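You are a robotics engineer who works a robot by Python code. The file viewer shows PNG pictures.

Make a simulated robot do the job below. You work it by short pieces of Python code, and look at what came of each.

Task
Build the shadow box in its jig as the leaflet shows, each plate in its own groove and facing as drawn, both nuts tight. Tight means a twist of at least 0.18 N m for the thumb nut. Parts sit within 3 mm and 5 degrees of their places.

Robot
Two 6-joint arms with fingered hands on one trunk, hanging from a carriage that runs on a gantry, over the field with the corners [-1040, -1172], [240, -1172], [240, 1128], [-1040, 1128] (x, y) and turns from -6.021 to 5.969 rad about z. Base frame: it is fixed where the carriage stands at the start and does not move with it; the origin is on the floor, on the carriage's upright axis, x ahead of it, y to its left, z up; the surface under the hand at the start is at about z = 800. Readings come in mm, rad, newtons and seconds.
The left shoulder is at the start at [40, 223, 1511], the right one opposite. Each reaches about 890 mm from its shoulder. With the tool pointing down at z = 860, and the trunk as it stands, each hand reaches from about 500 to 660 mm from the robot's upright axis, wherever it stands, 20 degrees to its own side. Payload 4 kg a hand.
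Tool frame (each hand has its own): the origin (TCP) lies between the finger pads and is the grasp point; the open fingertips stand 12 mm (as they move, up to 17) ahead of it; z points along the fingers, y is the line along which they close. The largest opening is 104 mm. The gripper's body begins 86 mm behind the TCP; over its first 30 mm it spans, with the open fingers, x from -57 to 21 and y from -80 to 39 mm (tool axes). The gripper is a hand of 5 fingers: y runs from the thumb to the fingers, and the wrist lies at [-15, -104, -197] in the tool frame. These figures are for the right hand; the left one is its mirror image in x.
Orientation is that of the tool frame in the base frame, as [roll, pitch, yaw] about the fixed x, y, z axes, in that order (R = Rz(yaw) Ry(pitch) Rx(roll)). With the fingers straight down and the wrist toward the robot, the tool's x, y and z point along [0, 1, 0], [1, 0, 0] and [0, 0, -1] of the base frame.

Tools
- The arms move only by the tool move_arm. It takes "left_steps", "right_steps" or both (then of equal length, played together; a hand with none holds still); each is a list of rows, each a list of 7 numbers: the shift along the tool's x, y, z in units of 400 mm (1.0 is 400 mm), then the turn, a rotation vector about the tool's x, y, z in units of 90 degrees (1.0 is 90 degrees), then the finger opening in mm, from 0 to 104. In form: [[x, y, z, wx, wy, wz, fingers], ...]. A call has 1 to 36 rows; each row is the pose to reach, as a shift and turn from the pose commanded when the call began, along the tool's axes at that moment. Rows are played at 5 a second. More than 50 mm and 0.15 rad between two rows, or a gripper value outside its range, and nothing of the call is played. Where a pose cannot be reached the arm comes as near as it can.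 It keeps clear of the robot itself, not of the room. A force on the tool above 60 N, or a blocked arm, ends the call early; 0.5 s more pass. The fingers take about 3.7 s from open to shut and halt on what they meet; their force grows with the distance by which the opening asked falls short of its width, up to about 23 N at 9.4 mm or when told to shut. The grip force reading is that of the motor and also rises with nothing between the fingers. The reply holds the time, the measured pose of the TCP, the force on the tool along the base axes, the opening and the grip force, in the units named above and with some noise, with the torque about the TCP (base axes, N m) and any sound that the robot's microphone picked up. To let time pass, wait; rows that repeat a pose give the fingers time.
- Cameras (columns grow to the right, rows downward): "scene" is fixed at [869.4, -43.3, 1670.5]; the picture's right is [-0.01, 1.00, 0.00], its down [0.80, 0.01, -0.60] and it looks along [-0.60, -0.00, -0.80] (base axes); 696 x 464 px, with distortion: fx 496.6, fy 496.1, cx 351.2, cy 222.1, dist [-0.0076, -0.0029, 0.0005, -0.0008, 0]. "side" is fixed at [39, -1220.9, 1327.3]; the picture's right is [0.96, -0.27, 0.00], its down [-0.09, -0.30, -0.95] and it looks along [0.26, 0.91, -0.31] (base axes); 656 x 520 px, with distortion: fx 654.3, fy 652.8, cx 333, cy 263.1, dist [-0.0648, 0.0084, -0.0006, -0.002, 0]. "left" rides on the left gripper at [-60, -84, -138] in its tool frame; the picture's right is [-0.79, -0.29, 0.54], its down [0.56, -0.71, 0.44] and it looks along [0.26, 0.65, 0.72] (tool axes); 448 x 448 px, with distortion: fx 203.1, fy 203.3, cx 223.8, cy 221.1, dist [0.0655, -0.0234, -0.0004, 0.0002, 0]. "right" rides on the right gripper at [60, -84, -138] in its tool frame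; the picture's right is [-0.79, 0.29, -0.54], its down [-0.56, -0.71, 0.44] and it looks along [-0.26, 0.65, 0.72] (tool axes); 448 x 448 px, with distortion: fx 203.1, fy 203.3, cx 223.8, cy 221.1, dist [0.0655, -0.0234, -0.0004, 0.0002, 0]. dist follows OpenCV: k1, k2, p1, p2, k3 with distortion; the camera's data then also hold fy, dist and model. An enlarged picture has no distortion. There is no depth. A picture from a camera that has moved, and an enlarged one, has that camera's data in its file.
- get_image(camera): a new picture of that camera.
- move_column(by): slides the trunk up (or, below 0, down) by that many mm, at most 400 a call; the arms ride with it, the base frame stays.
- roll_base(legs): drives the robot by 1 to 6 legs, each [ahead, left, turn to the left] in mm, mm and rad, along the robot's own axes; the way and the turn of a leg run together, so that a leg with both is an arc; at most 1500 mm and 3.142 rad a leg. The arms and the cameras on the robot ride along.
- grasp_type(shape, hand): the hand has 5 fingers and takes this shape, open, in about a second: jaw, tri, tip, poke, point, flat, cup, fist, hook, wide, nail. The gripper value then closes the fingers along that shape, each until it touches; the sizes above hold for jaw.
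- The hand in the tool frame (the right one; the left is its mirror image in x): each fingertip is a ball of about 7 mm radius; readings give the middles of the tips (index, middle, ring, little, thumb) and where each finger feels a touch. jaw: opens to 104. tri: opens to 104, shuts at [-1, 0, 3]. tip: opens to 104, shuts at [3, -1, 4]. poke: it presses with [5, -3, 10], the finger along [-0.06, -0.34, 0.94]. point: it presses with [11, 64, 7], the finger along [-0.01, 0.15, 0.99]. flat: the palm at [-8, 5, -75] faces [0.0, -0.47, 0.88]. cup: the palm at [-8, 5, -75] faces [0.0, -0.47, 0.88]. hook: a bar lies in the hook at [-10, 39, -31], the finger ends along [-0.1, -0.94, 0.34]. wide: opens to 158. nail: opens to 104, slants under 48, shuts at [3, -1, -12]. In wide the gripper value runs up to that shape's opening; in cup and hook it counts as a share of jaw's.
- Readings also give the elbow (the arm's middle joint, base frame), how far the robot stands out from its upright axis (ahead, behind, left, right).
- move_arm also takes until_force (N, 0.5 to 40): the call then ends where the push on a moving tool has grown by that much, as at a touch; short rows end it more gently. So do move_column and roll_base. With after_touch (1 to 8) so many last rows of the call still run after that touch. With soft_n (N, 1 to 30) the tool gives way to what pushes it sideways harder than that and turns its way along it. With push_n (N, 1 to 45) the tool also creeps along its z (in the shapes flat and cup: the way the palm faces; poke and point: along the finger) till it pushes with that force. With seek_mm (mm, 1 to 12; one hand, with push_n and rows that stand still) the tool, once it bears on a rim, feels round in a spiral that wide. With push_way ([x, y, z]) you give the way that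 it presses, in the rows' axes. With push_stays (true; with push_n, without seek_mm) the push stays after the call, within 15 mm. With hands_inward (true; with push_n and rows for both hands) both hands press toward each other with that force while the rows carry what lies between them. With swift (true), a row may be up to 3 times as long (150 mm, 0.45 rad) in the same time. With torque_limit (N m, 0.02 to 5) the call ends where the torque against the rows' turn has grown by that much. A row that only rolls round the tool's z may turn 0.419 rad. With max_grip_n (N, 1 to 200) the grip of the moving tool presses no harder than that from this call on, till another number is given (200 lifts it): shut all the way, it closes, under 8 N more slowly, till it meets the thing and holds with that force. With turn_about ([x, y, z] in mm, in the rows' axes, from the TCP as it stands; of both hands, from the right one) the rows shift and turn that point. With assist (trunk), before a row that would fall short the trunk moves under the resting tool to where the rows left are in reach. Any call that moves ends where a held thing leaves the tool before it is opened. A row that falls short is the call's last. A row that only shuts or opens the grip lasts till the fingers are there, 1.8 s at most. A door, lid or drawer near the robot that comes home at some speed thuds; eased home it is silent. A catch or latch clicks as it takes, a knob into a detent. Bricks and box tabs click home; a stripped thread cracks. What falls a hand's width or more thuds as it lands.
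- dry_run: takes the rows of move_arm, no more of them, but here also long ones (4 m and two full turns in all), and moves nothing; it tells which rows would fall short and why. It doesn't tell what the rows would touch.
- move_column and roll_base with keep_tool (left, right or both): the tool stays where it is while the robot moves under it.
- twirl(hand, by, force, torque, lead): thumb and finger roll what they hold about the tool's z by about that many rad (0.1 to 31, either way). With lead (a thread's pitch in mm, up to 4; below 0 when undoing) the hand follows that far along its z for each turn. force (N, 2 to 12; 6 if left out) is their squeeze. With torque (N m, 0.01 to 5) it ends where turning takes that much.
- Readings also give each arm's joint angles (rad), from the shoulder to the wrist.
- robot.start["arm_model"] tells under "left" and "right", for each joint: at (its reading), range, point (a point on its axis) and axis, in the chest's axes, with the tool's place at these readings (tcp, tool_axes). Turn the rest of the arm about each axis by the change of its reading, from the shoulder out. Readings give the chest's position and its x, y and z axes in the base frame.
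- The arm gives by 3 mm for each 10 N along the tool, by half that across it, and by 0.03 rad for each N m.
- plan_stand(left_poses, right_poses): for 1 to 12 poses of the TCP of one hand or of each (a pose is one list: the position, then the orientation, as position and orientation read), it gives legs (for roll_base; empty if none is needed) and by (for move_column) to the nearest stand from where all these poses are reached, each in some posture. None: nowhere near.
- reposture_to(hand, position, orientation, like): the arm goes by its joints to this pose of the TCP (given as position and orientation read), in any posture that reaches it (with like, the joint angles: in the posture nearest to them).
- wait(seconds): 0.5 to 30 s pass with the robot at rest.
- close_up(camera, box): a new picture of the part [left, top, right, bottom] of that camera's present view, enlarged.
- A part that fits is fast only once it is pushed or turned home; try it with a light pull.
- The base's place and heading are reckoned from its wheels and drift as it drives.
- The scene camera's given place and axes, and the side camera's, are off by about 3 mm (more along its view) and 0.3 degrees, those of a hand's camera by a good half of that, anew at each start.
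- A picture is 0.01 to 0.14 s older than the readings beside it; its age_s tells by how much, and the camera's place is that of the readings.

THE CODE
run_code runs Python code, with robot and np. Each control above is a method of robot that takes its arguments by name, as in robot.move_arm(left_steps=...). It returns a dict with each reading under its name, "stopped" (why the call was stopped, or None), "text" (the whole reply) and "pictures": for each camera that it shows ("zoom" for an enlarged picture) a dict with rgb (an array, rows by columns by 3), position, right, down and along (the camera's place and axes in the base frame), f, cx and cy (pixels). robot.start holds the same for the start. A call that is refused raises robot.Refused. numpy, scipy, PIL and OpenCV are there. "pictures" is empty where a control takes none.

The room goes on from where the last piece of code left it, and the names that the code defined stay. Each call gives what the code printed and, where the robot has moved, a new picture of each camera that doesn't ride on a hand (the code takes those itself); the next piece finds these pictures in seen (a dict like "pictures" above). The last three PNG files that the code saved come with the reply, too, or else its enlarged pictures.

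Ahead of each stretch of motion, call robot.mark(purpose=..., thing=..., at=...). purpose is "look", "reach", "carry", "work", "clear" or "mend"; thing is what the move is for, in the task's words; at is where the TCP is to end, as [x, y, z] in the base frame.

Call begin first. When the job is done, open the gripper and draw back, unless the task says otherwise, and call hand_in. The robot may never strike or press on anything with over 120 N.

Request:
begin()

```text
The code runs in /workdir/runs/start0.
clock: 0.0
left_position: [585.1, 216.3, 980.8]
left_orientation: [3.141, 0.0, 1.572]
left_force: [0.5, 0.0, 0.5]
left_moment: [0.04, -0.02, -0.01]
left_width: 103.6
left_grip_force: 0.0
left_shape: jaw
left_fingertips: [[-11.2, 58.2, 3.6], [10.8, 59.2, 4.0], [31.2, 58.7, 0.5], [54.2, 54.3, -17.8], [-0.1, -58.6, 2.8]]
left_joint angles: [0.295, -0.122, 0.0, 1.321, -0.14, -0.97, 0.038]
left_elbow: [166.8, 180.4, 1193.9]
right_position: [464.6, -239.1, 1187.2]
right_orientation: [3.14, -0.002, 1.571]
right_force: [0.0, 0.1, 0.0]
right_moment: [0.03, -0.04, 0.02]
right_width: 103.6
right_grip_force: 0.0
right_shape: jaw
right_fingertips: [[11.0, 58.1, 2.8], [-9.8, 58.8, 4.3], [-31.2, 59.5, -0.2], [-55.6, 54.6, -18.6], [0.0, -59.0, 1.9]]
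right_joint angles: [0.185, 0.483, 0.0, 2.155, -2.71, 1.634, -2.882]
right_elbow: [125.9, -383.4, 1216.7]
trunk travel left (down, up): [-684.0, 116.0]
robot x, y, heading: [-2.3, 2.3, 0.003]
stands out: [660.0, 94.0, 285.0, 454.0]
chest position: [-0.6, -0.0, 1510.2]
chest axes: [[1.0, 0.0, 0.0], [0.0, 1.0, 0.0], [0.0, 0.0, 1.0]]
at 0 s; pictures: scene, side
```

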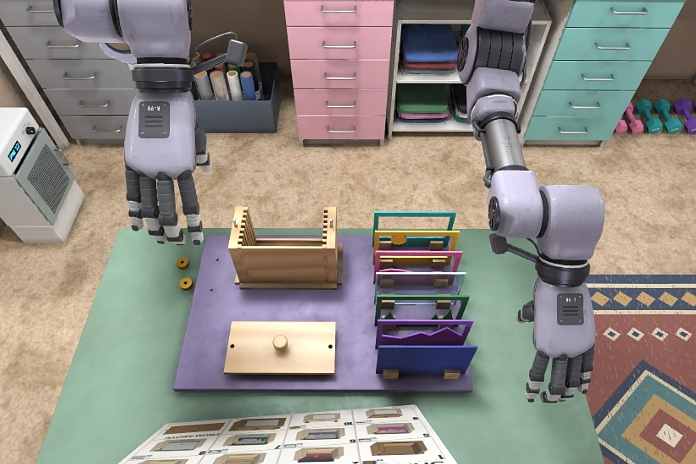

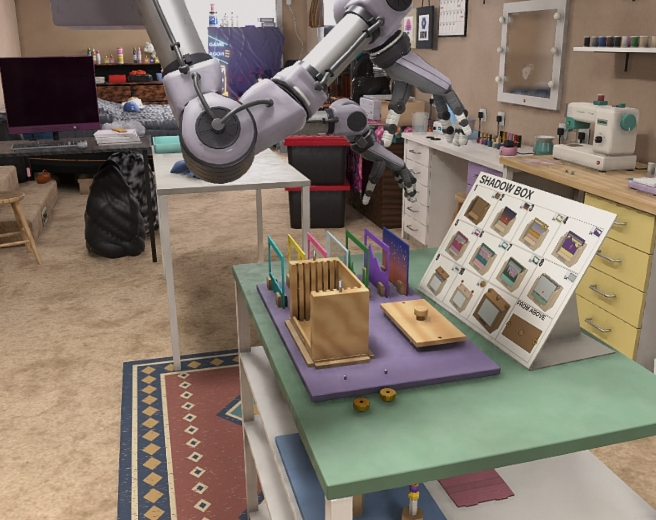

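```python
from PIL import Image
import cv2, json
def save(p,name,scale=1):
    im=Image.fromarray(p['rgb'])
    if scale!=1: im=im.resize((int(im.width*scale),int(im.height*scale)),Image.LANCZOS)
    im.save(name)
print(robot.start.keys())
print(robot.start['arm_model'])
r=robot.close_up(camera='side',box=[410,160,630,380]); p=r['pictures']['zoom']; print(r['text']); print({k:v for k,v in p.items() if k!='rgb'},p['rgb'].shape); save(p,'a.png')
r=robot.close_up(camera='scene',box=[340,190,500,390]); p=r['pictures']['zoom']; save(p,'b.png')
r=robot.close_up(camera='scene',box=[200,185,360,305]); p=r['pictures']['zoom']; save(p,'c.png')
```

```text
dict_keys(['stopped', 'text', 'clock', 'left_position', 'left_orientation', 'left_force', 'left_moment', 'left_width', 'left_grip_force', 'left_shape', 'left_fingertips', 'left_joint angles', 'left_elbow', 'right_position', 'right_orientation', 'right_force', 'right_moment', 'right_width', 'right_grip_force', 'right_shape', 'right_fingertips', 'right_joint angles', 'right_elbow', 'trunk travel left (down, up)', 'robot x, y, heading', 'stands out', 'chest position', 'chest axes', 'pictures', 'arm_model'])
{'left': {'at': [0.29409, -0.122, 0.0, 1.32121, -0.13945, -0.9711, 0.03822], 'range': [[-1.15192, 2.96706], [-0.40143, 2.56563], [0.0, 0.0], [0.03491, 2.51327], [-2.86234, 2.86234], [-2.00713, 2.00713], [-3.00197, 3.00197]], 'point': [[40.0, 152.4, 0.0], [40.0, 223.0, 0.0], [69.7, 210.4, -98.1], [168.0, 181.1, -318.1], [268.0, 174.6, -343.6], [479.5, 230.8, -332.5], [512.6, 230.8, -376.4]], 'axis': [[0.0, -1.0, 0.0], [0.9571, 0.0, 0.2899], [0.0, 0.0, 0.0], [-0.0353, -0.9926, 0.1164], [-0.9985, 0.0301, -0.0462], [-0.029, -0.9993, -0.0226], [-0.6022, -0.0006, 0.7983]], 'slides': [False, False, False, False, False, False, False], 'tcp':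 [584.0, 215.9, -529.6], 'tool_axes': [[-0.0014, 1.0, -0.0003], [1.0, 0.0014, 0.0005], [0.0005, -0.0003, -1.0]]}, 'right': {'at': [0.18448, 0.48293, 0.0, 2.15461, -2.71102, 1.63415, -2.88171], 'range': [[-1.15192, 2.96706], [-0.40143, 2.56563], [0.0, 0.0], [0.03491, 2.51327], [-2.86234, 2.86234], [-2.00713, 2.00713], [-3.00197, 3.00197]], 'point': [[40.0, -152.3, 0.0], [40.0, -223.0, 0.0], [56.8, -270.9, -89.9], [125.7, -382.8, -294.0], [218.4, -369.2, -250.4], [359.0, -255.0, -127.0], [392.2, -254.9, -170.9]], 'axis': [[0.0, -1.0, 0.0], [-0.983, 0.0, -0.1835], [0.0, 0.0, 0.0], [-0.0852, -0.8856, 0.4566], [0.7306, 0.256, 0.633], [-0.2054, 0.9665, -0.1539], [0.6037, 0.0013, -0.7972]], 'slides': [False, False, False, False, False, False, False], 'tcp': [463.9, -239.7, -324.0], 'tool_axes': [[-0.0005, 1.0, 0.0013], [1.0, 0.0005, 0.0023], [0.0023, 0.0013, -1.0]]}}
2.32 times; it has an f, cx and cy of its own
{'position': array([   39. , -1220.9,  1327.3]), 'right': array([ 0.9628, -0.2701,  0.    ]), 'down': array([-0.085 , -0.3029, -0.9492]), 'along': array([ 0.2564,  0.9139, -0.3146]), 'f': 1519.0, 'cx': -112.9, 'cy': 243.7, 'age_s': 0.039} (521, 656, 3)
at 0 s; pictures: a.png, b.png, c.png
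```

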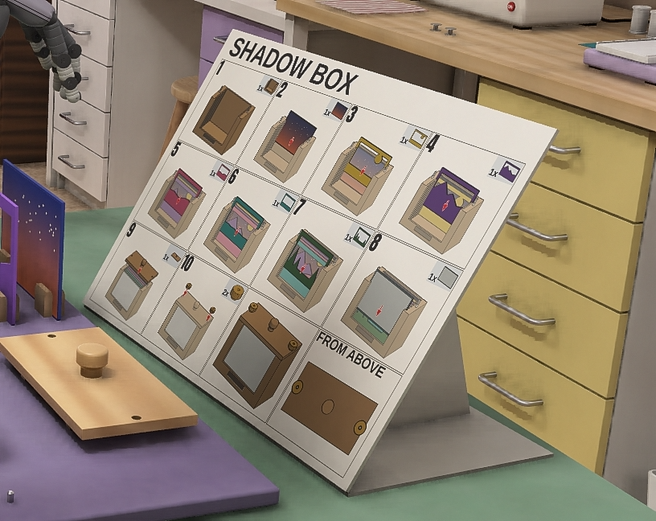

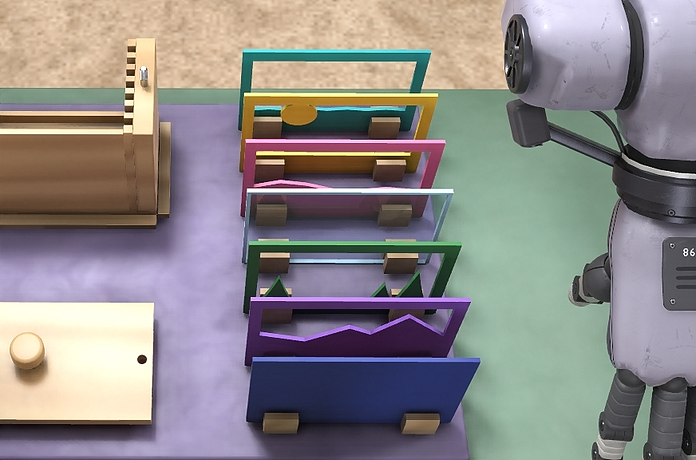

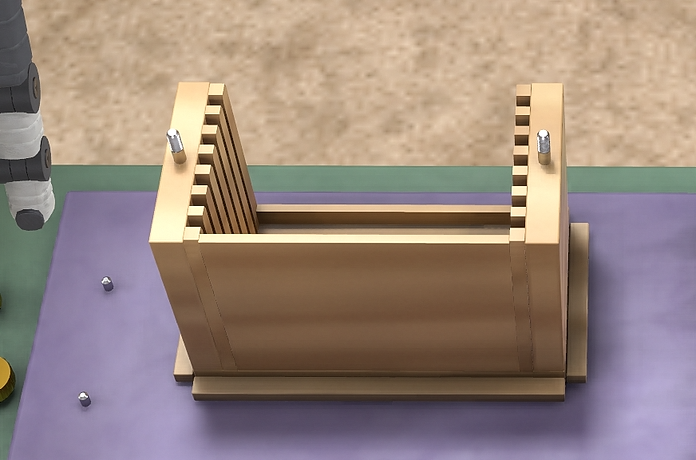

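```python
def cu(cam,box,name=None):
    r=robot.close_up(camera=cam,box=[int(b) for b in box]); p=r['pictures']['zoom']
    if name: save(p,name)
    return p
def gi(cam,name=None,scale=2):
    r=robot.get_image(camera=cam); p=r['pictures'][cam]
    if name: save(p,name,scale)
    return p
a=cu('side',[455,185,555,265],'a.png')
b=cu('side',[515,200,615,280],'b.png')
L=gi('left');R=gi('right')
Image.fromarray(np.hstack([L['rgb'],R['rgb']])).resize((1792,896),Image.LANCZOS).save('c.png')
print({k:v for k,v in L.items() if k!='rgb'})
```

```text
{'position': array([ 502.4,  156.5, 1119. ]), 'right': array([-0.2865, -0.7888, -0.5438]), 'down': array([-0.7069,  0.5572, -0.4357]), 'along': array([ 0.6467,  0.2596, -0.7171]), 'f': 203.1, 'cx': 223.8, 'cy': 221.1, 'fy': 203.3, 'dist': array([ 0.0655, -0.0234, -0.0004,  0.0002,  0.    ]), 'model': 'radial', 'age_s': 0.026}
at 0 s; pictures: a.png, b.png, c.png
```

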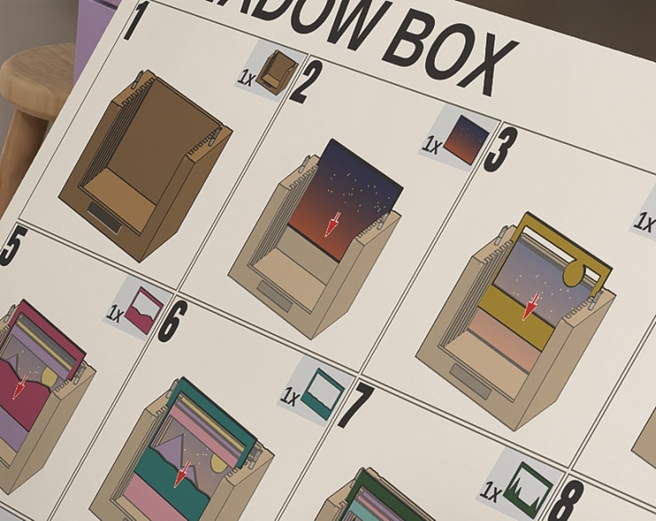

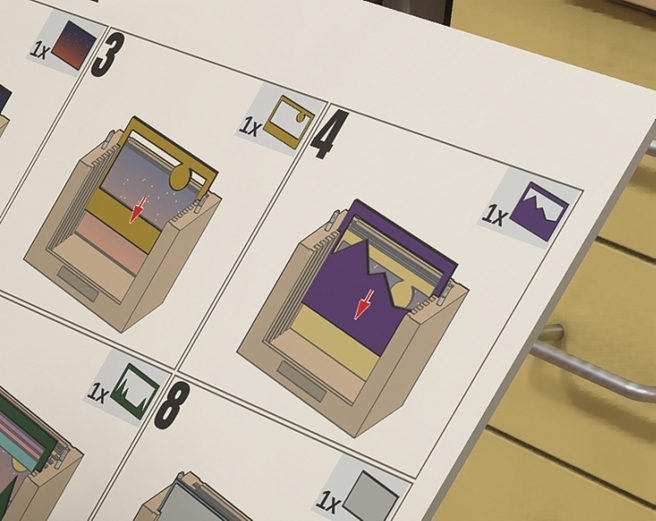

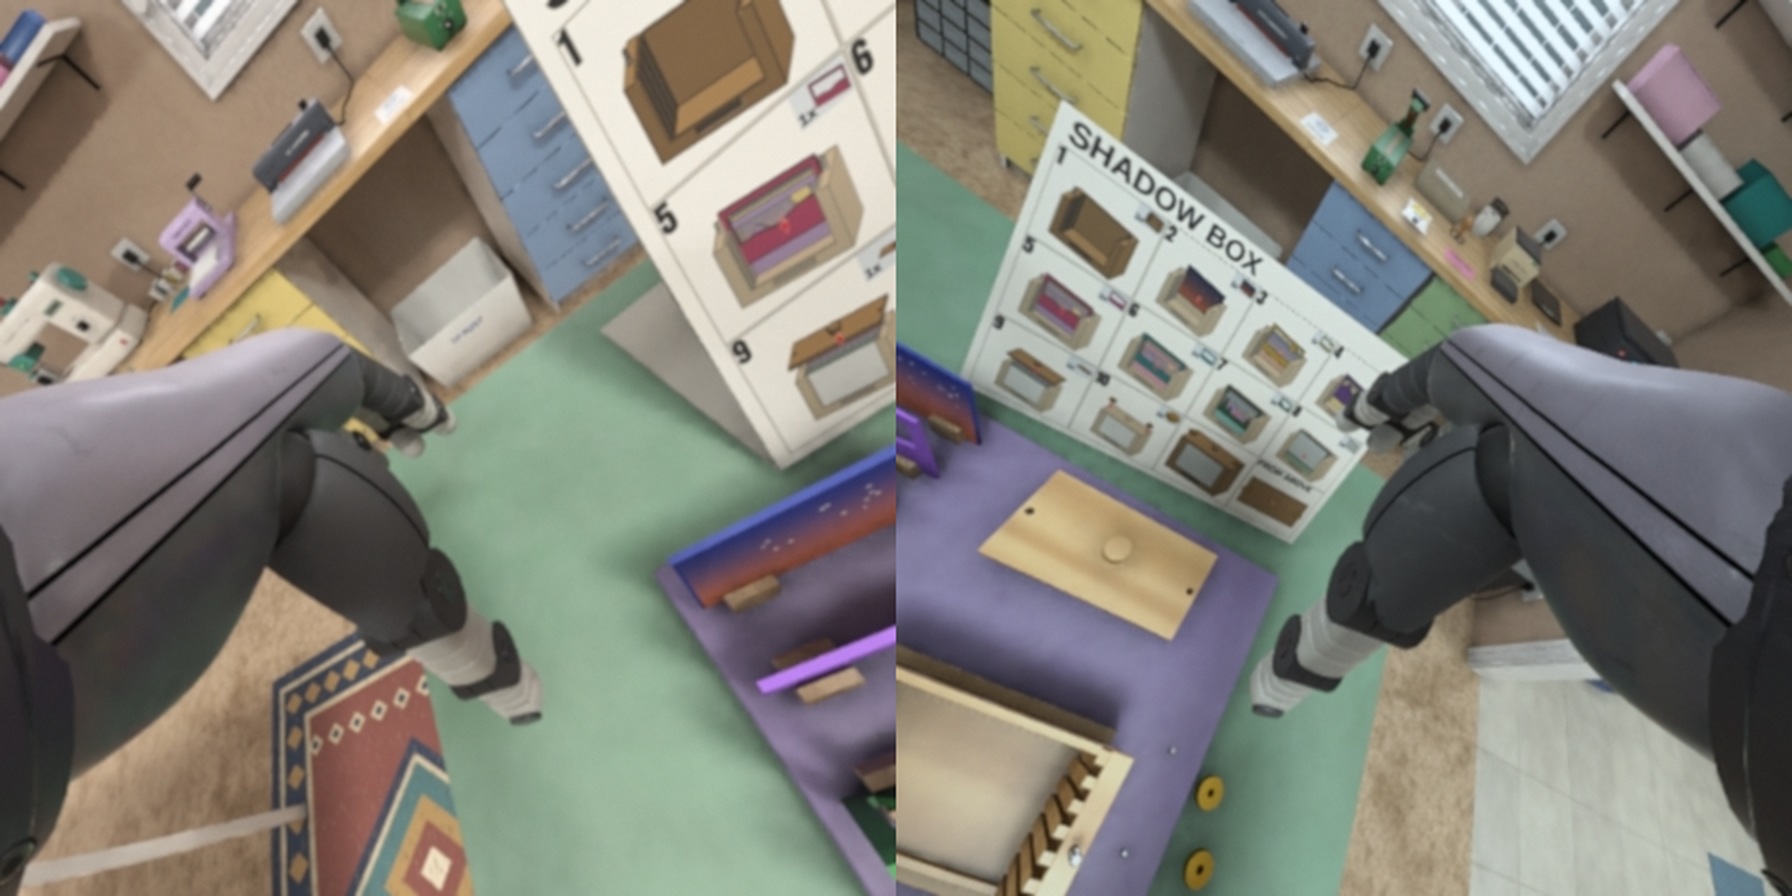

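```python
def camR(p): return np.array([p['right'],p['down'],p['along']],float)
def K(p): return np.array([[p['f'],0,p['cx']],[0,p.get('fy',p['f']),p['cy']],[0,0,1.]])
def ray(p,uv):
    uv=np.array(uv,float).reshape(-1,1,2)
    d=p.get('dist',None)
    n=cv2.undistortPoints(uv,K(p),np.array(d,float) if d is not None else None).reshape(-1,2)
    v=np.c_[n,np.ones(len(n))]@camR(p)
    v/=np.linalg.norm(v,axis=1)[:,None]
    return v if len(v)>1 else v[0]
def proj(p,X):
    X=np.array(X,float).reshape(-1,3)
    c=(X-np.array(p['position']))@camR(p).T
    d=p.get('dist',None)
    uv,_=cv2.projectPoints(c,np.zeros(3),np.zeros(3),K(p),np.array(d,float) if d is not None else None)
    uv=uv.reshape(-1,2)
    return uv if len(uv)>1 else uv[0]
def onz(p,uv,z):
    v=ray(p,uv); o=np.array(p['position'],float)
    return o+v*(z-o[2])/v[2]
def onplane(p,uv,P0,n):
    v=ray(p,uv); o=np.array(p['position'],float)
    return o+v*((np.array(P0)-o)@n)/(v@n)
def tri(*obs):
    A=np.zeros((3,3));b=np.zeros(3)
    for p,uv in obs:
        v=ray(p,uv);M=np.eye(3)-np.outer(v,v);A+=M;b+=M@np.array(p['position'])
    X=np.linalg.solve(A,b)
    res=[np.linalg.norm(np.cross(X-np.array(p['position']),ray(p,uv))) for p,uv in obs]
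    return X,np.round(res,2)
np.set_printoptions(precision=2,suppress=True,linewidth=160)
Z=cu('side',[410,160,630,380])
cs=[(232,29),(558,128),(346,493),(83,304)]
rs=ray(Z,cs)
def norm_side(v):
    c=v@camR(Z).T; return c[:,:2]/c[:,2:]
W,H=2000,1600
Hm=cv2.getPerspectiveTransform(np.float32([[0,0],[W,0],[W,H],[0,H]]),np.float32(norm_side(rs)))
acc=np.zeros((H,W,3));cnt=np.zeros((H,W,1))
for x in range(415,600,50):
    for y in range(165,340,40):
        p=cu('side',[x,y,min(x+100,656),y+80])
        M=K(p)@Hm
        w=cv2.warpPerspective(p['rgb'].astype(np.float32),M,(W,H),flags=cv2.INTER_CUBIC|cv2.WARP_INVERSE_MAP)
        m=cv2.warpPerspective(np.pad(np.ones((p['rgb'].shape[0]-8,p['rgb'].shape[1]-8),np.float32),4),M,(W,H),flags=cv2.INTER_NEAREST|cv2.WARP_INVERSE_MAP)[...,None]
        acc+=w*m;cnt+=m
leaf=np.clip(acc/np.maximum(cnt,1),0,255).astype(np.uint8)
Image.fromarray(leaf[150:1150,:1000]).resize((1500,1500),Image.LANCZOS).save('a.png')
Image.fromarray(leaf[150:1150,1000:]).resize((1500,1500),Image.LANCZOS).save('b.png')
Image.fromarray(leaf[1050:]).save('c.png')
```

```text
at 0 s; pictures: a.png, b.png, c.png
```

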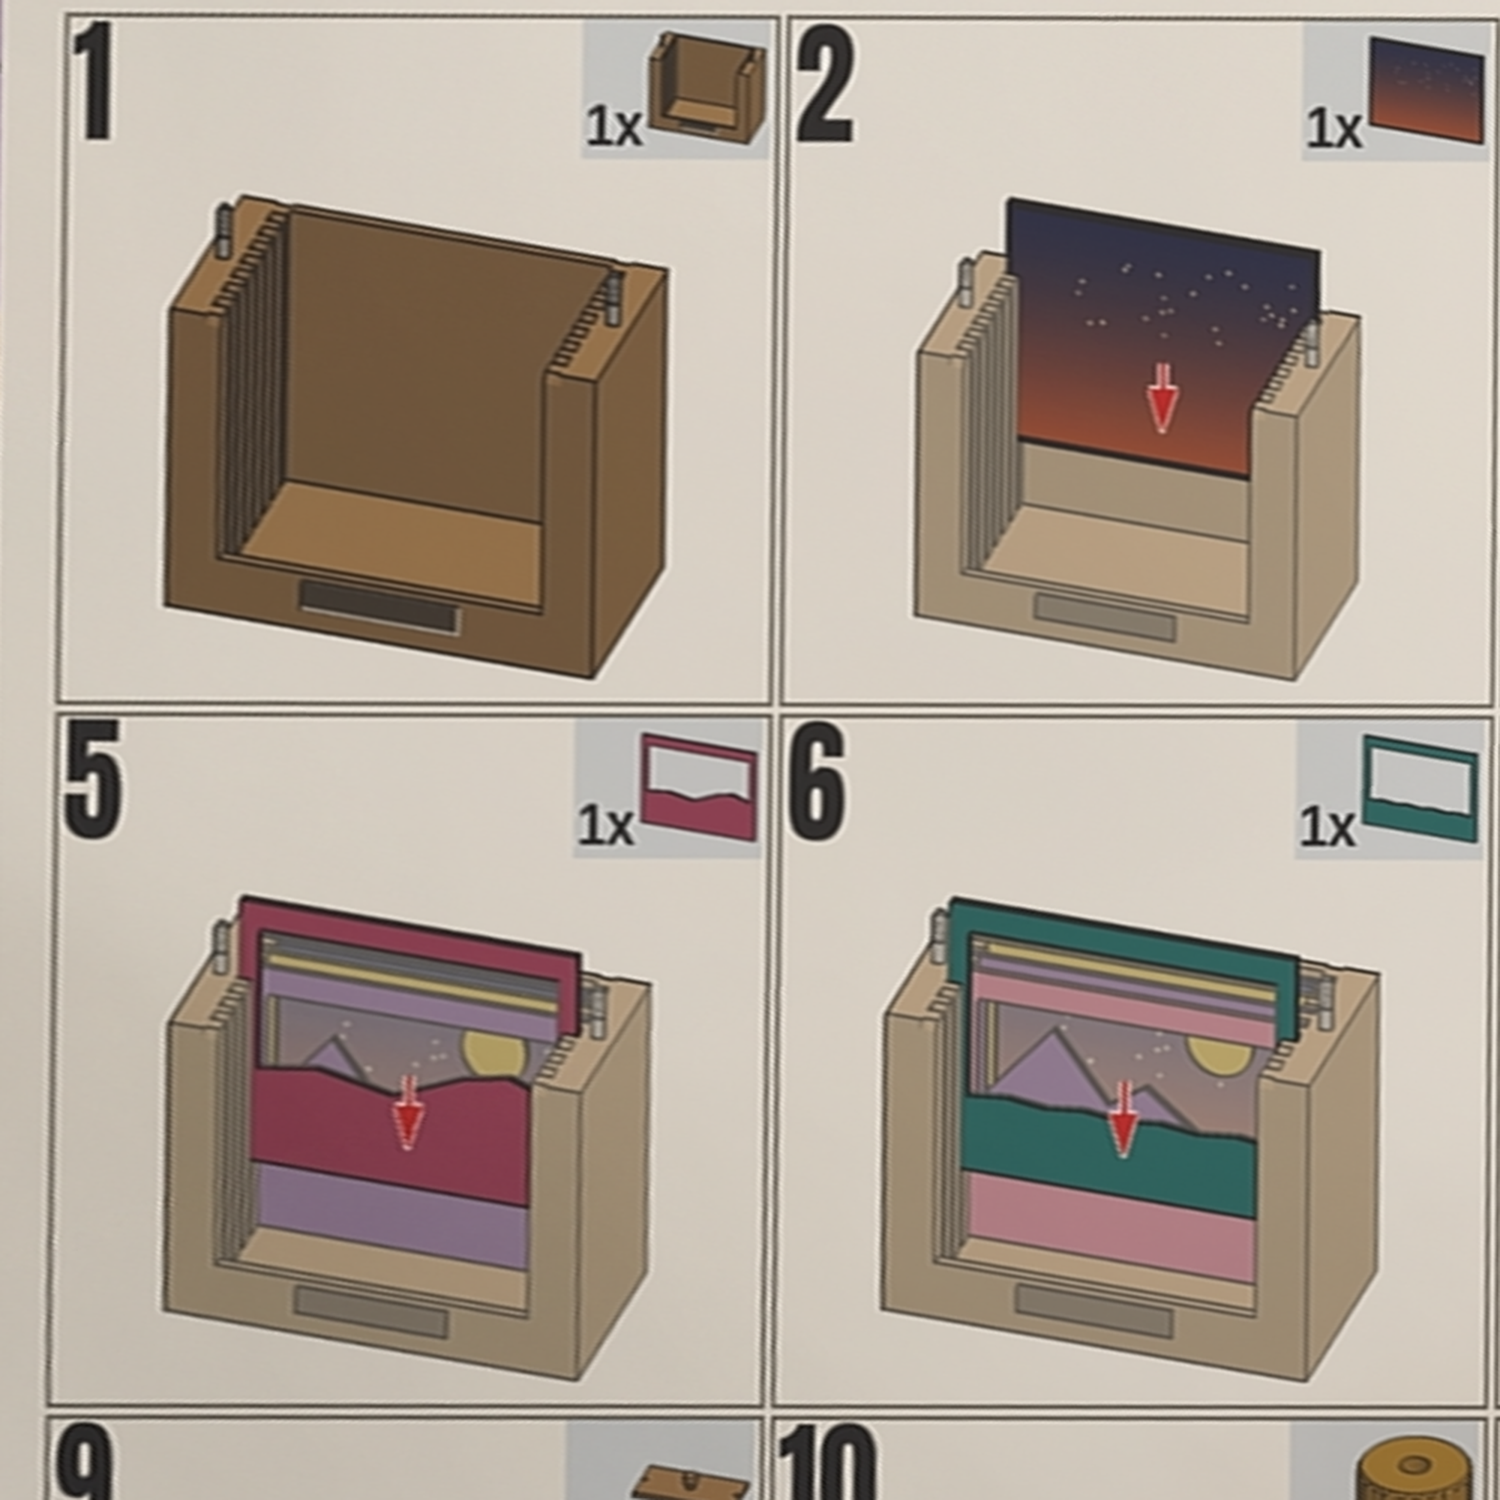

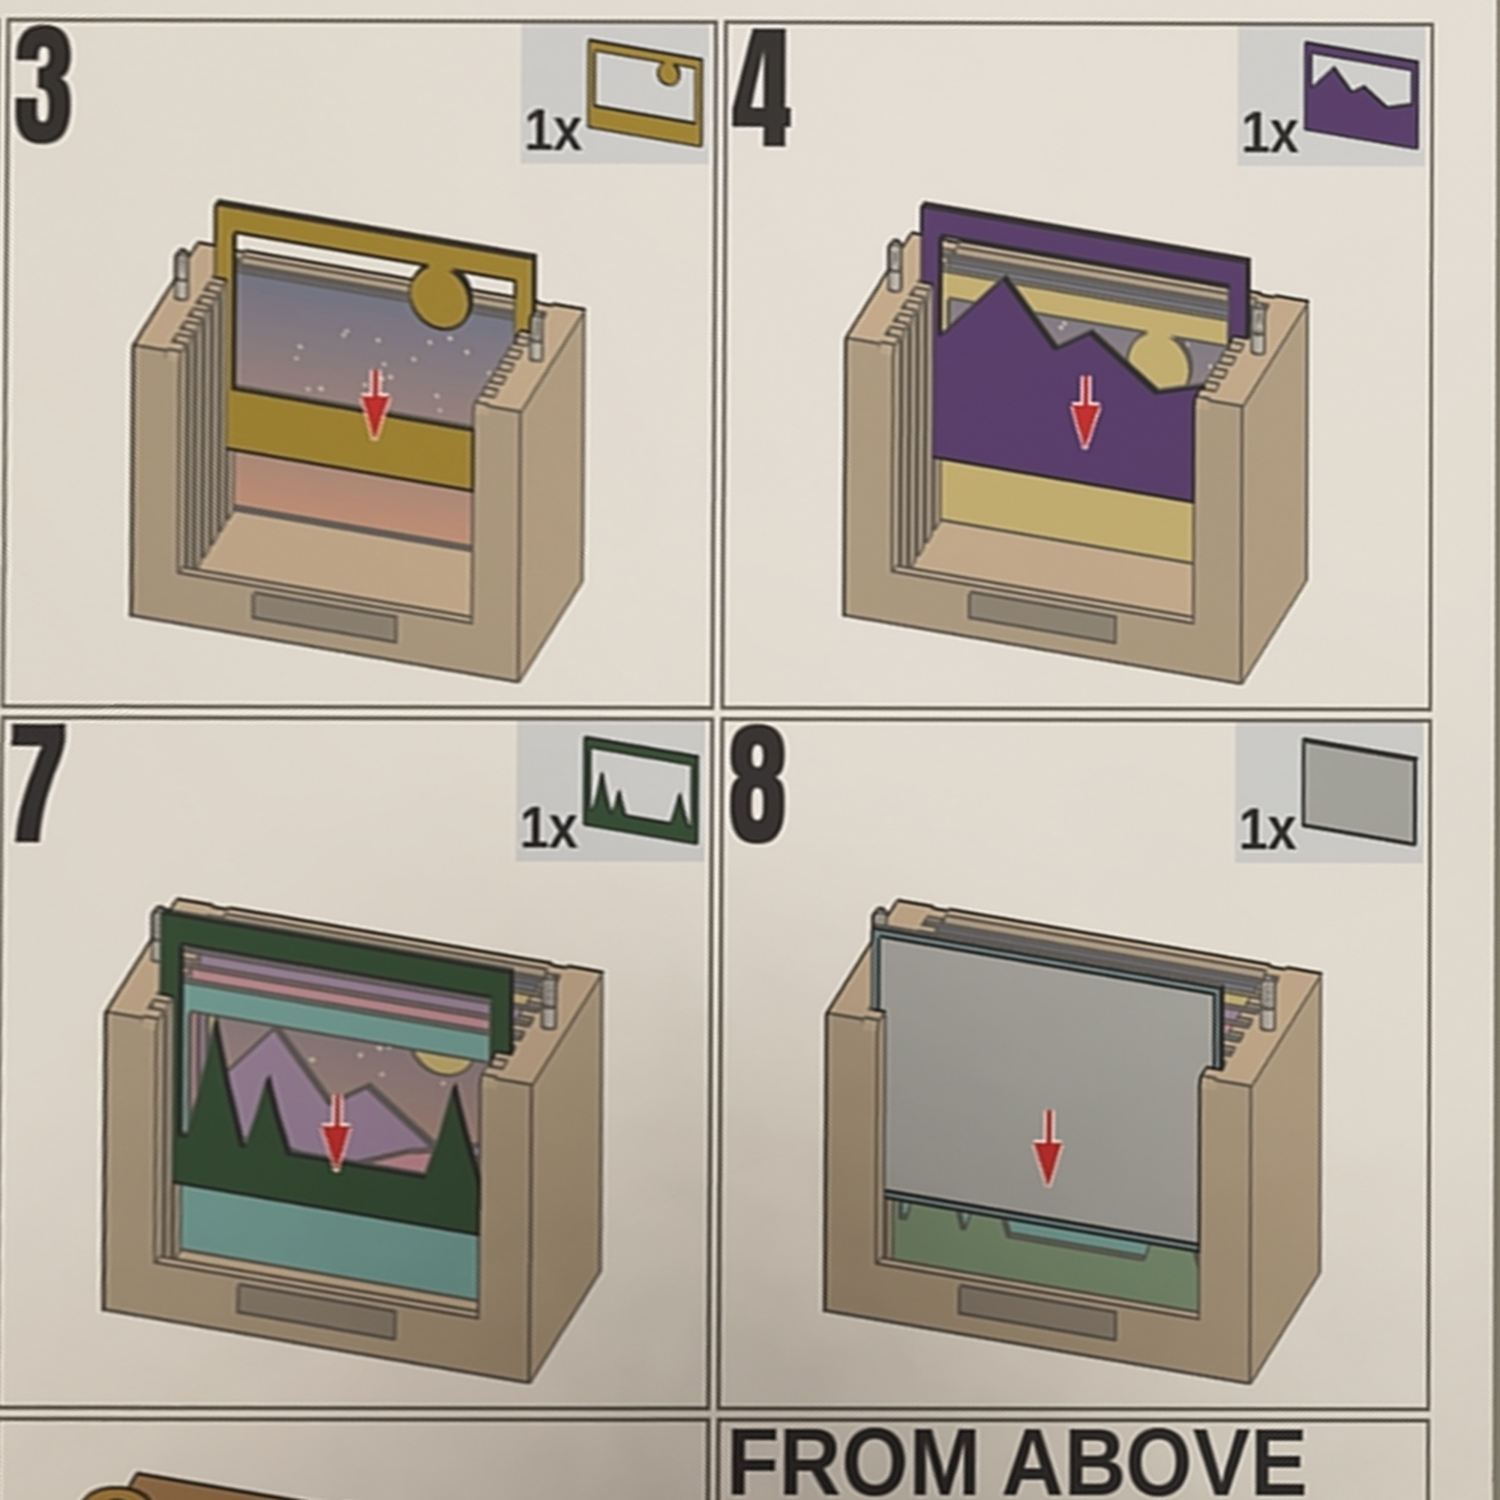

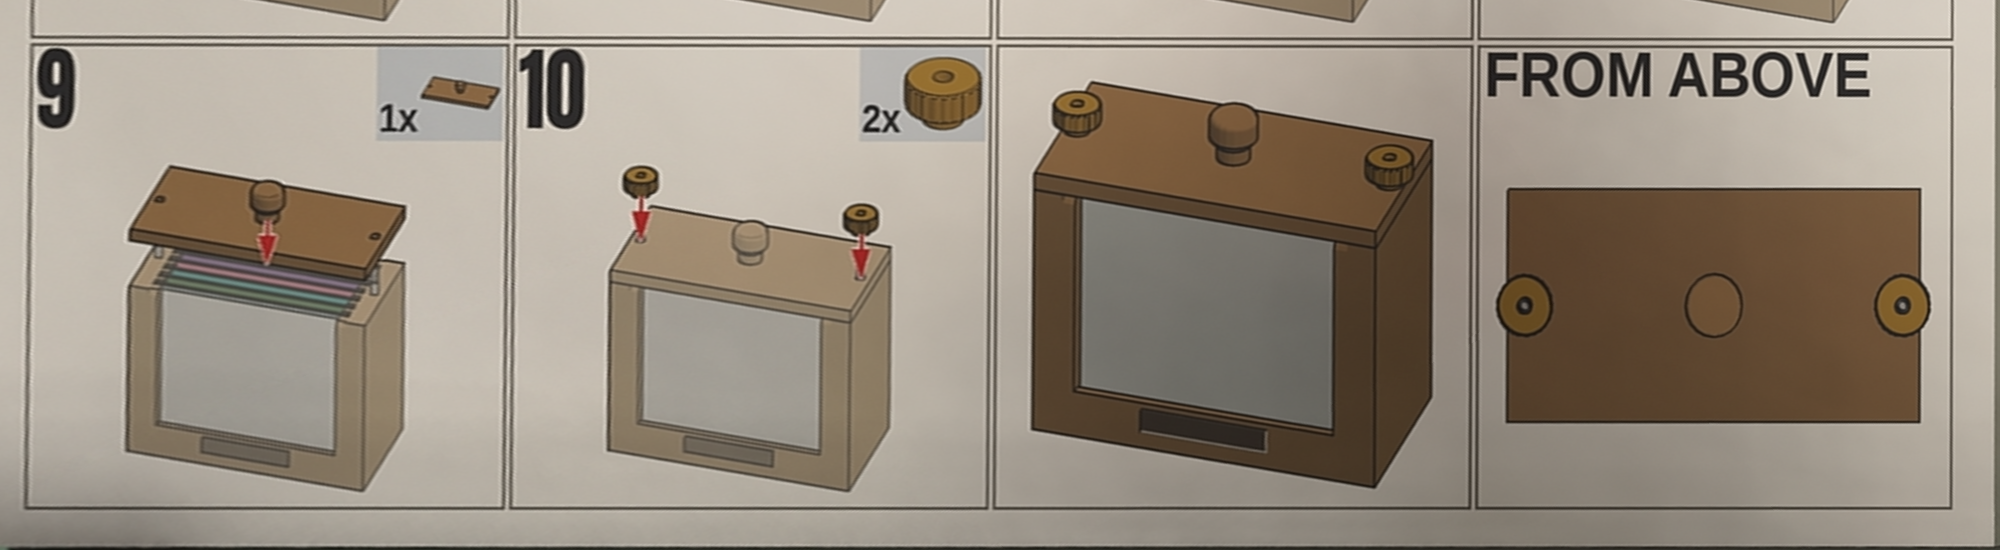

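```python
S1=cu('scene',[362,202,478,280]);save(S1,'a.png',2)
S2=cu('scene',[362,255,478,333]);save(S2,'b.png',2)
S3=cu('scene',[366,312,482,390]);save(S3,'c.png',2)
```

```text
at 0 s; pictures: a.png, b.png, c.png
```

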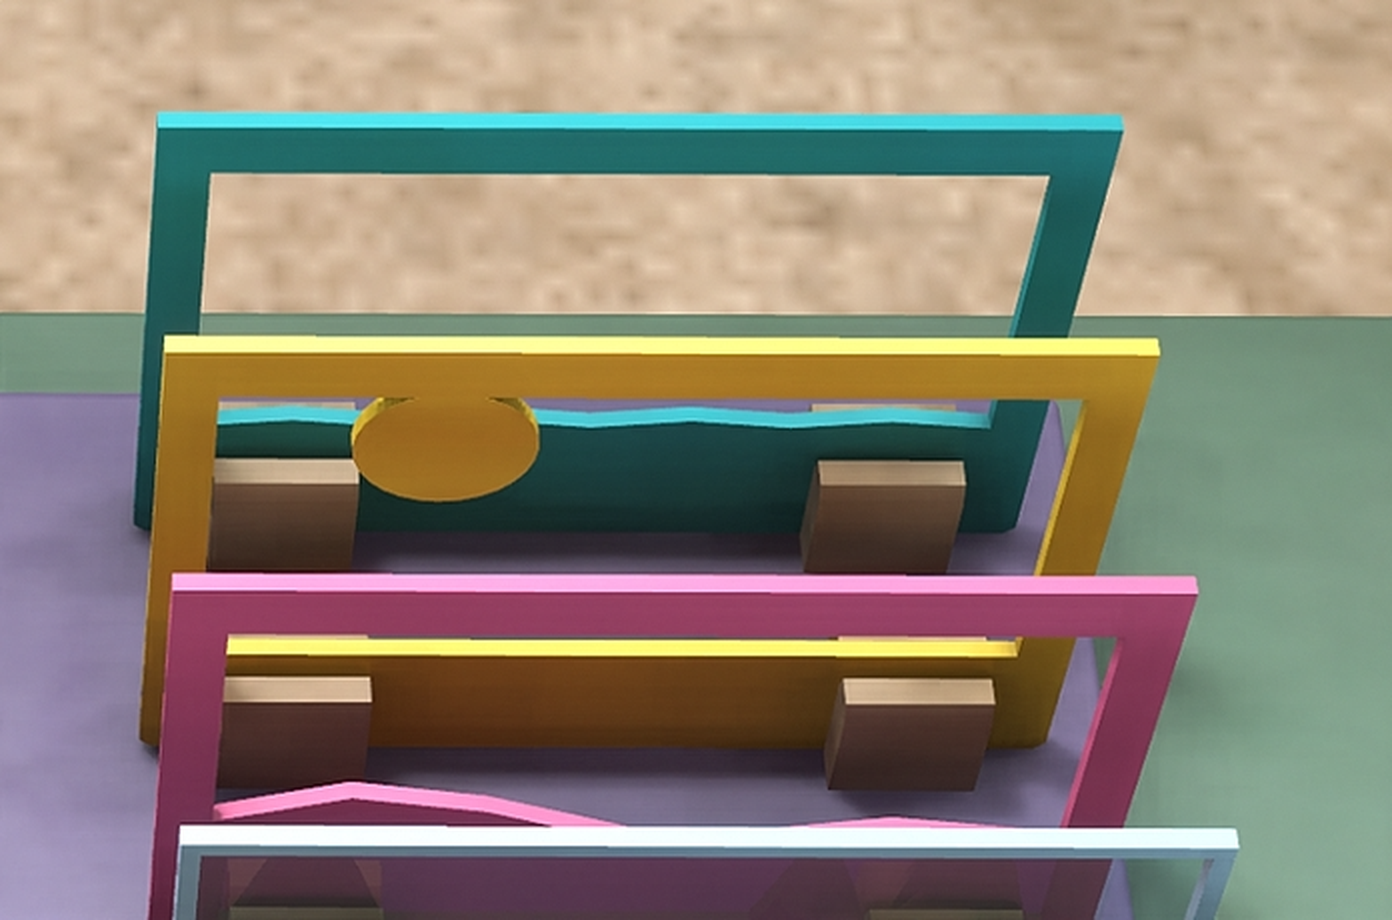

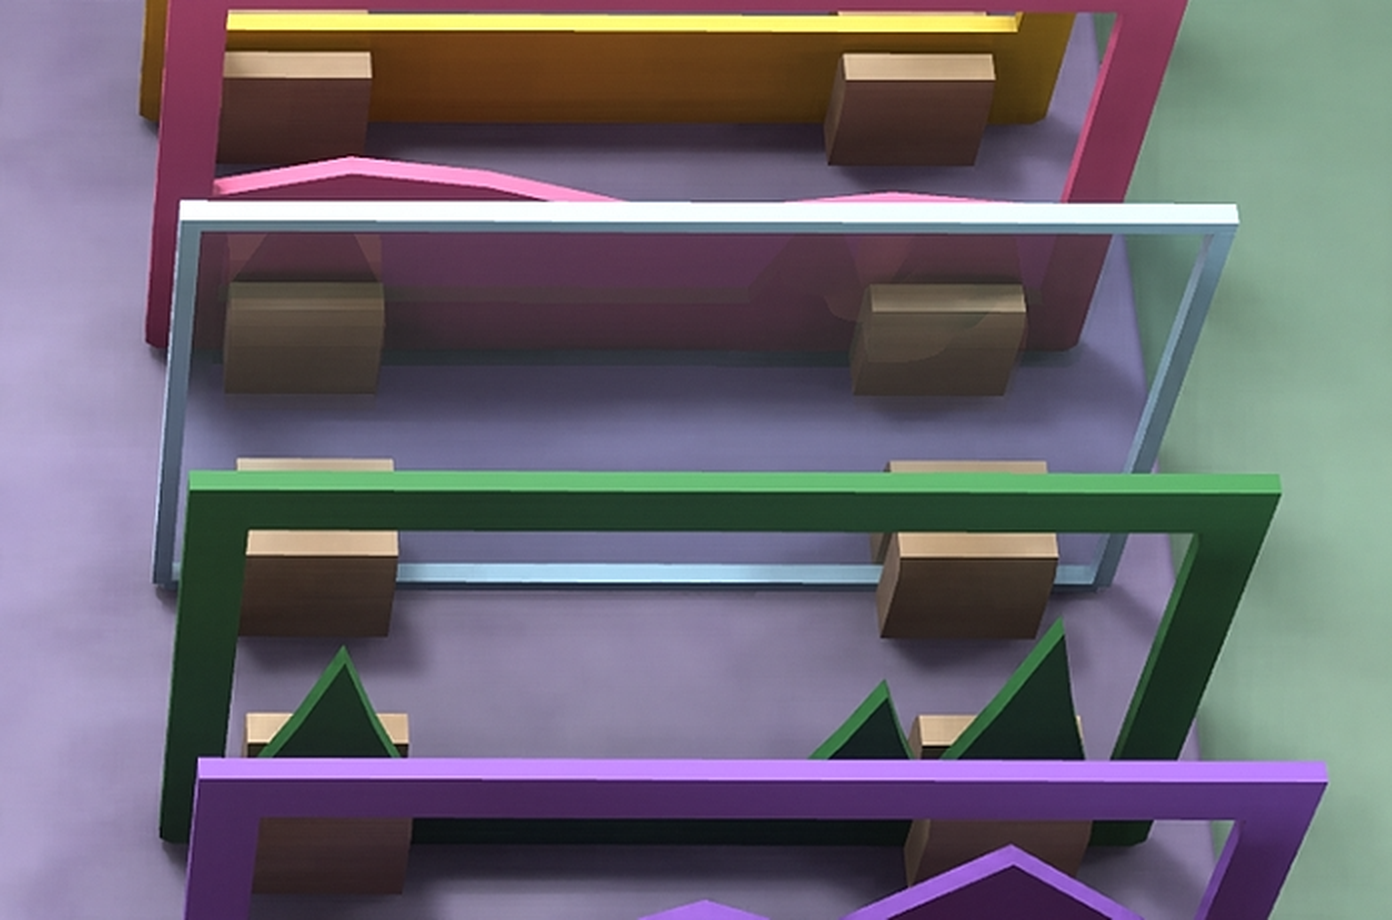

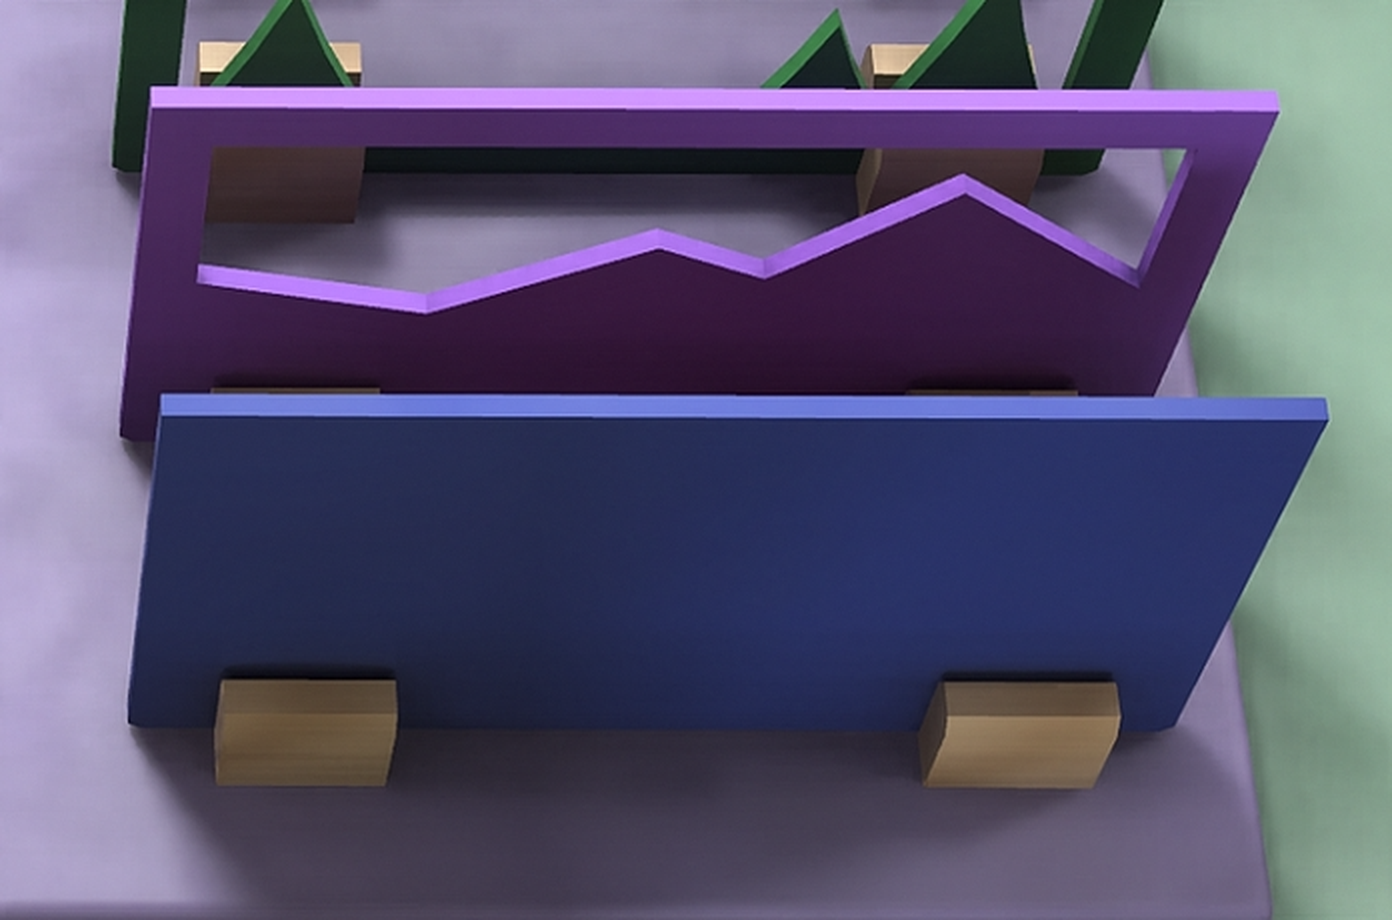

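```python
D1=cu('side',[255,222,365,309]);save(D1,'a.png',2)
D2=cu('side',[325,218,435,305]);save(D2,'b.png',2)
D3=cu('side',[298,330,408,417]);save(D3,'c.png',2)
```

```text
at 0 s; pictures: a.png, b.png, c.png
```

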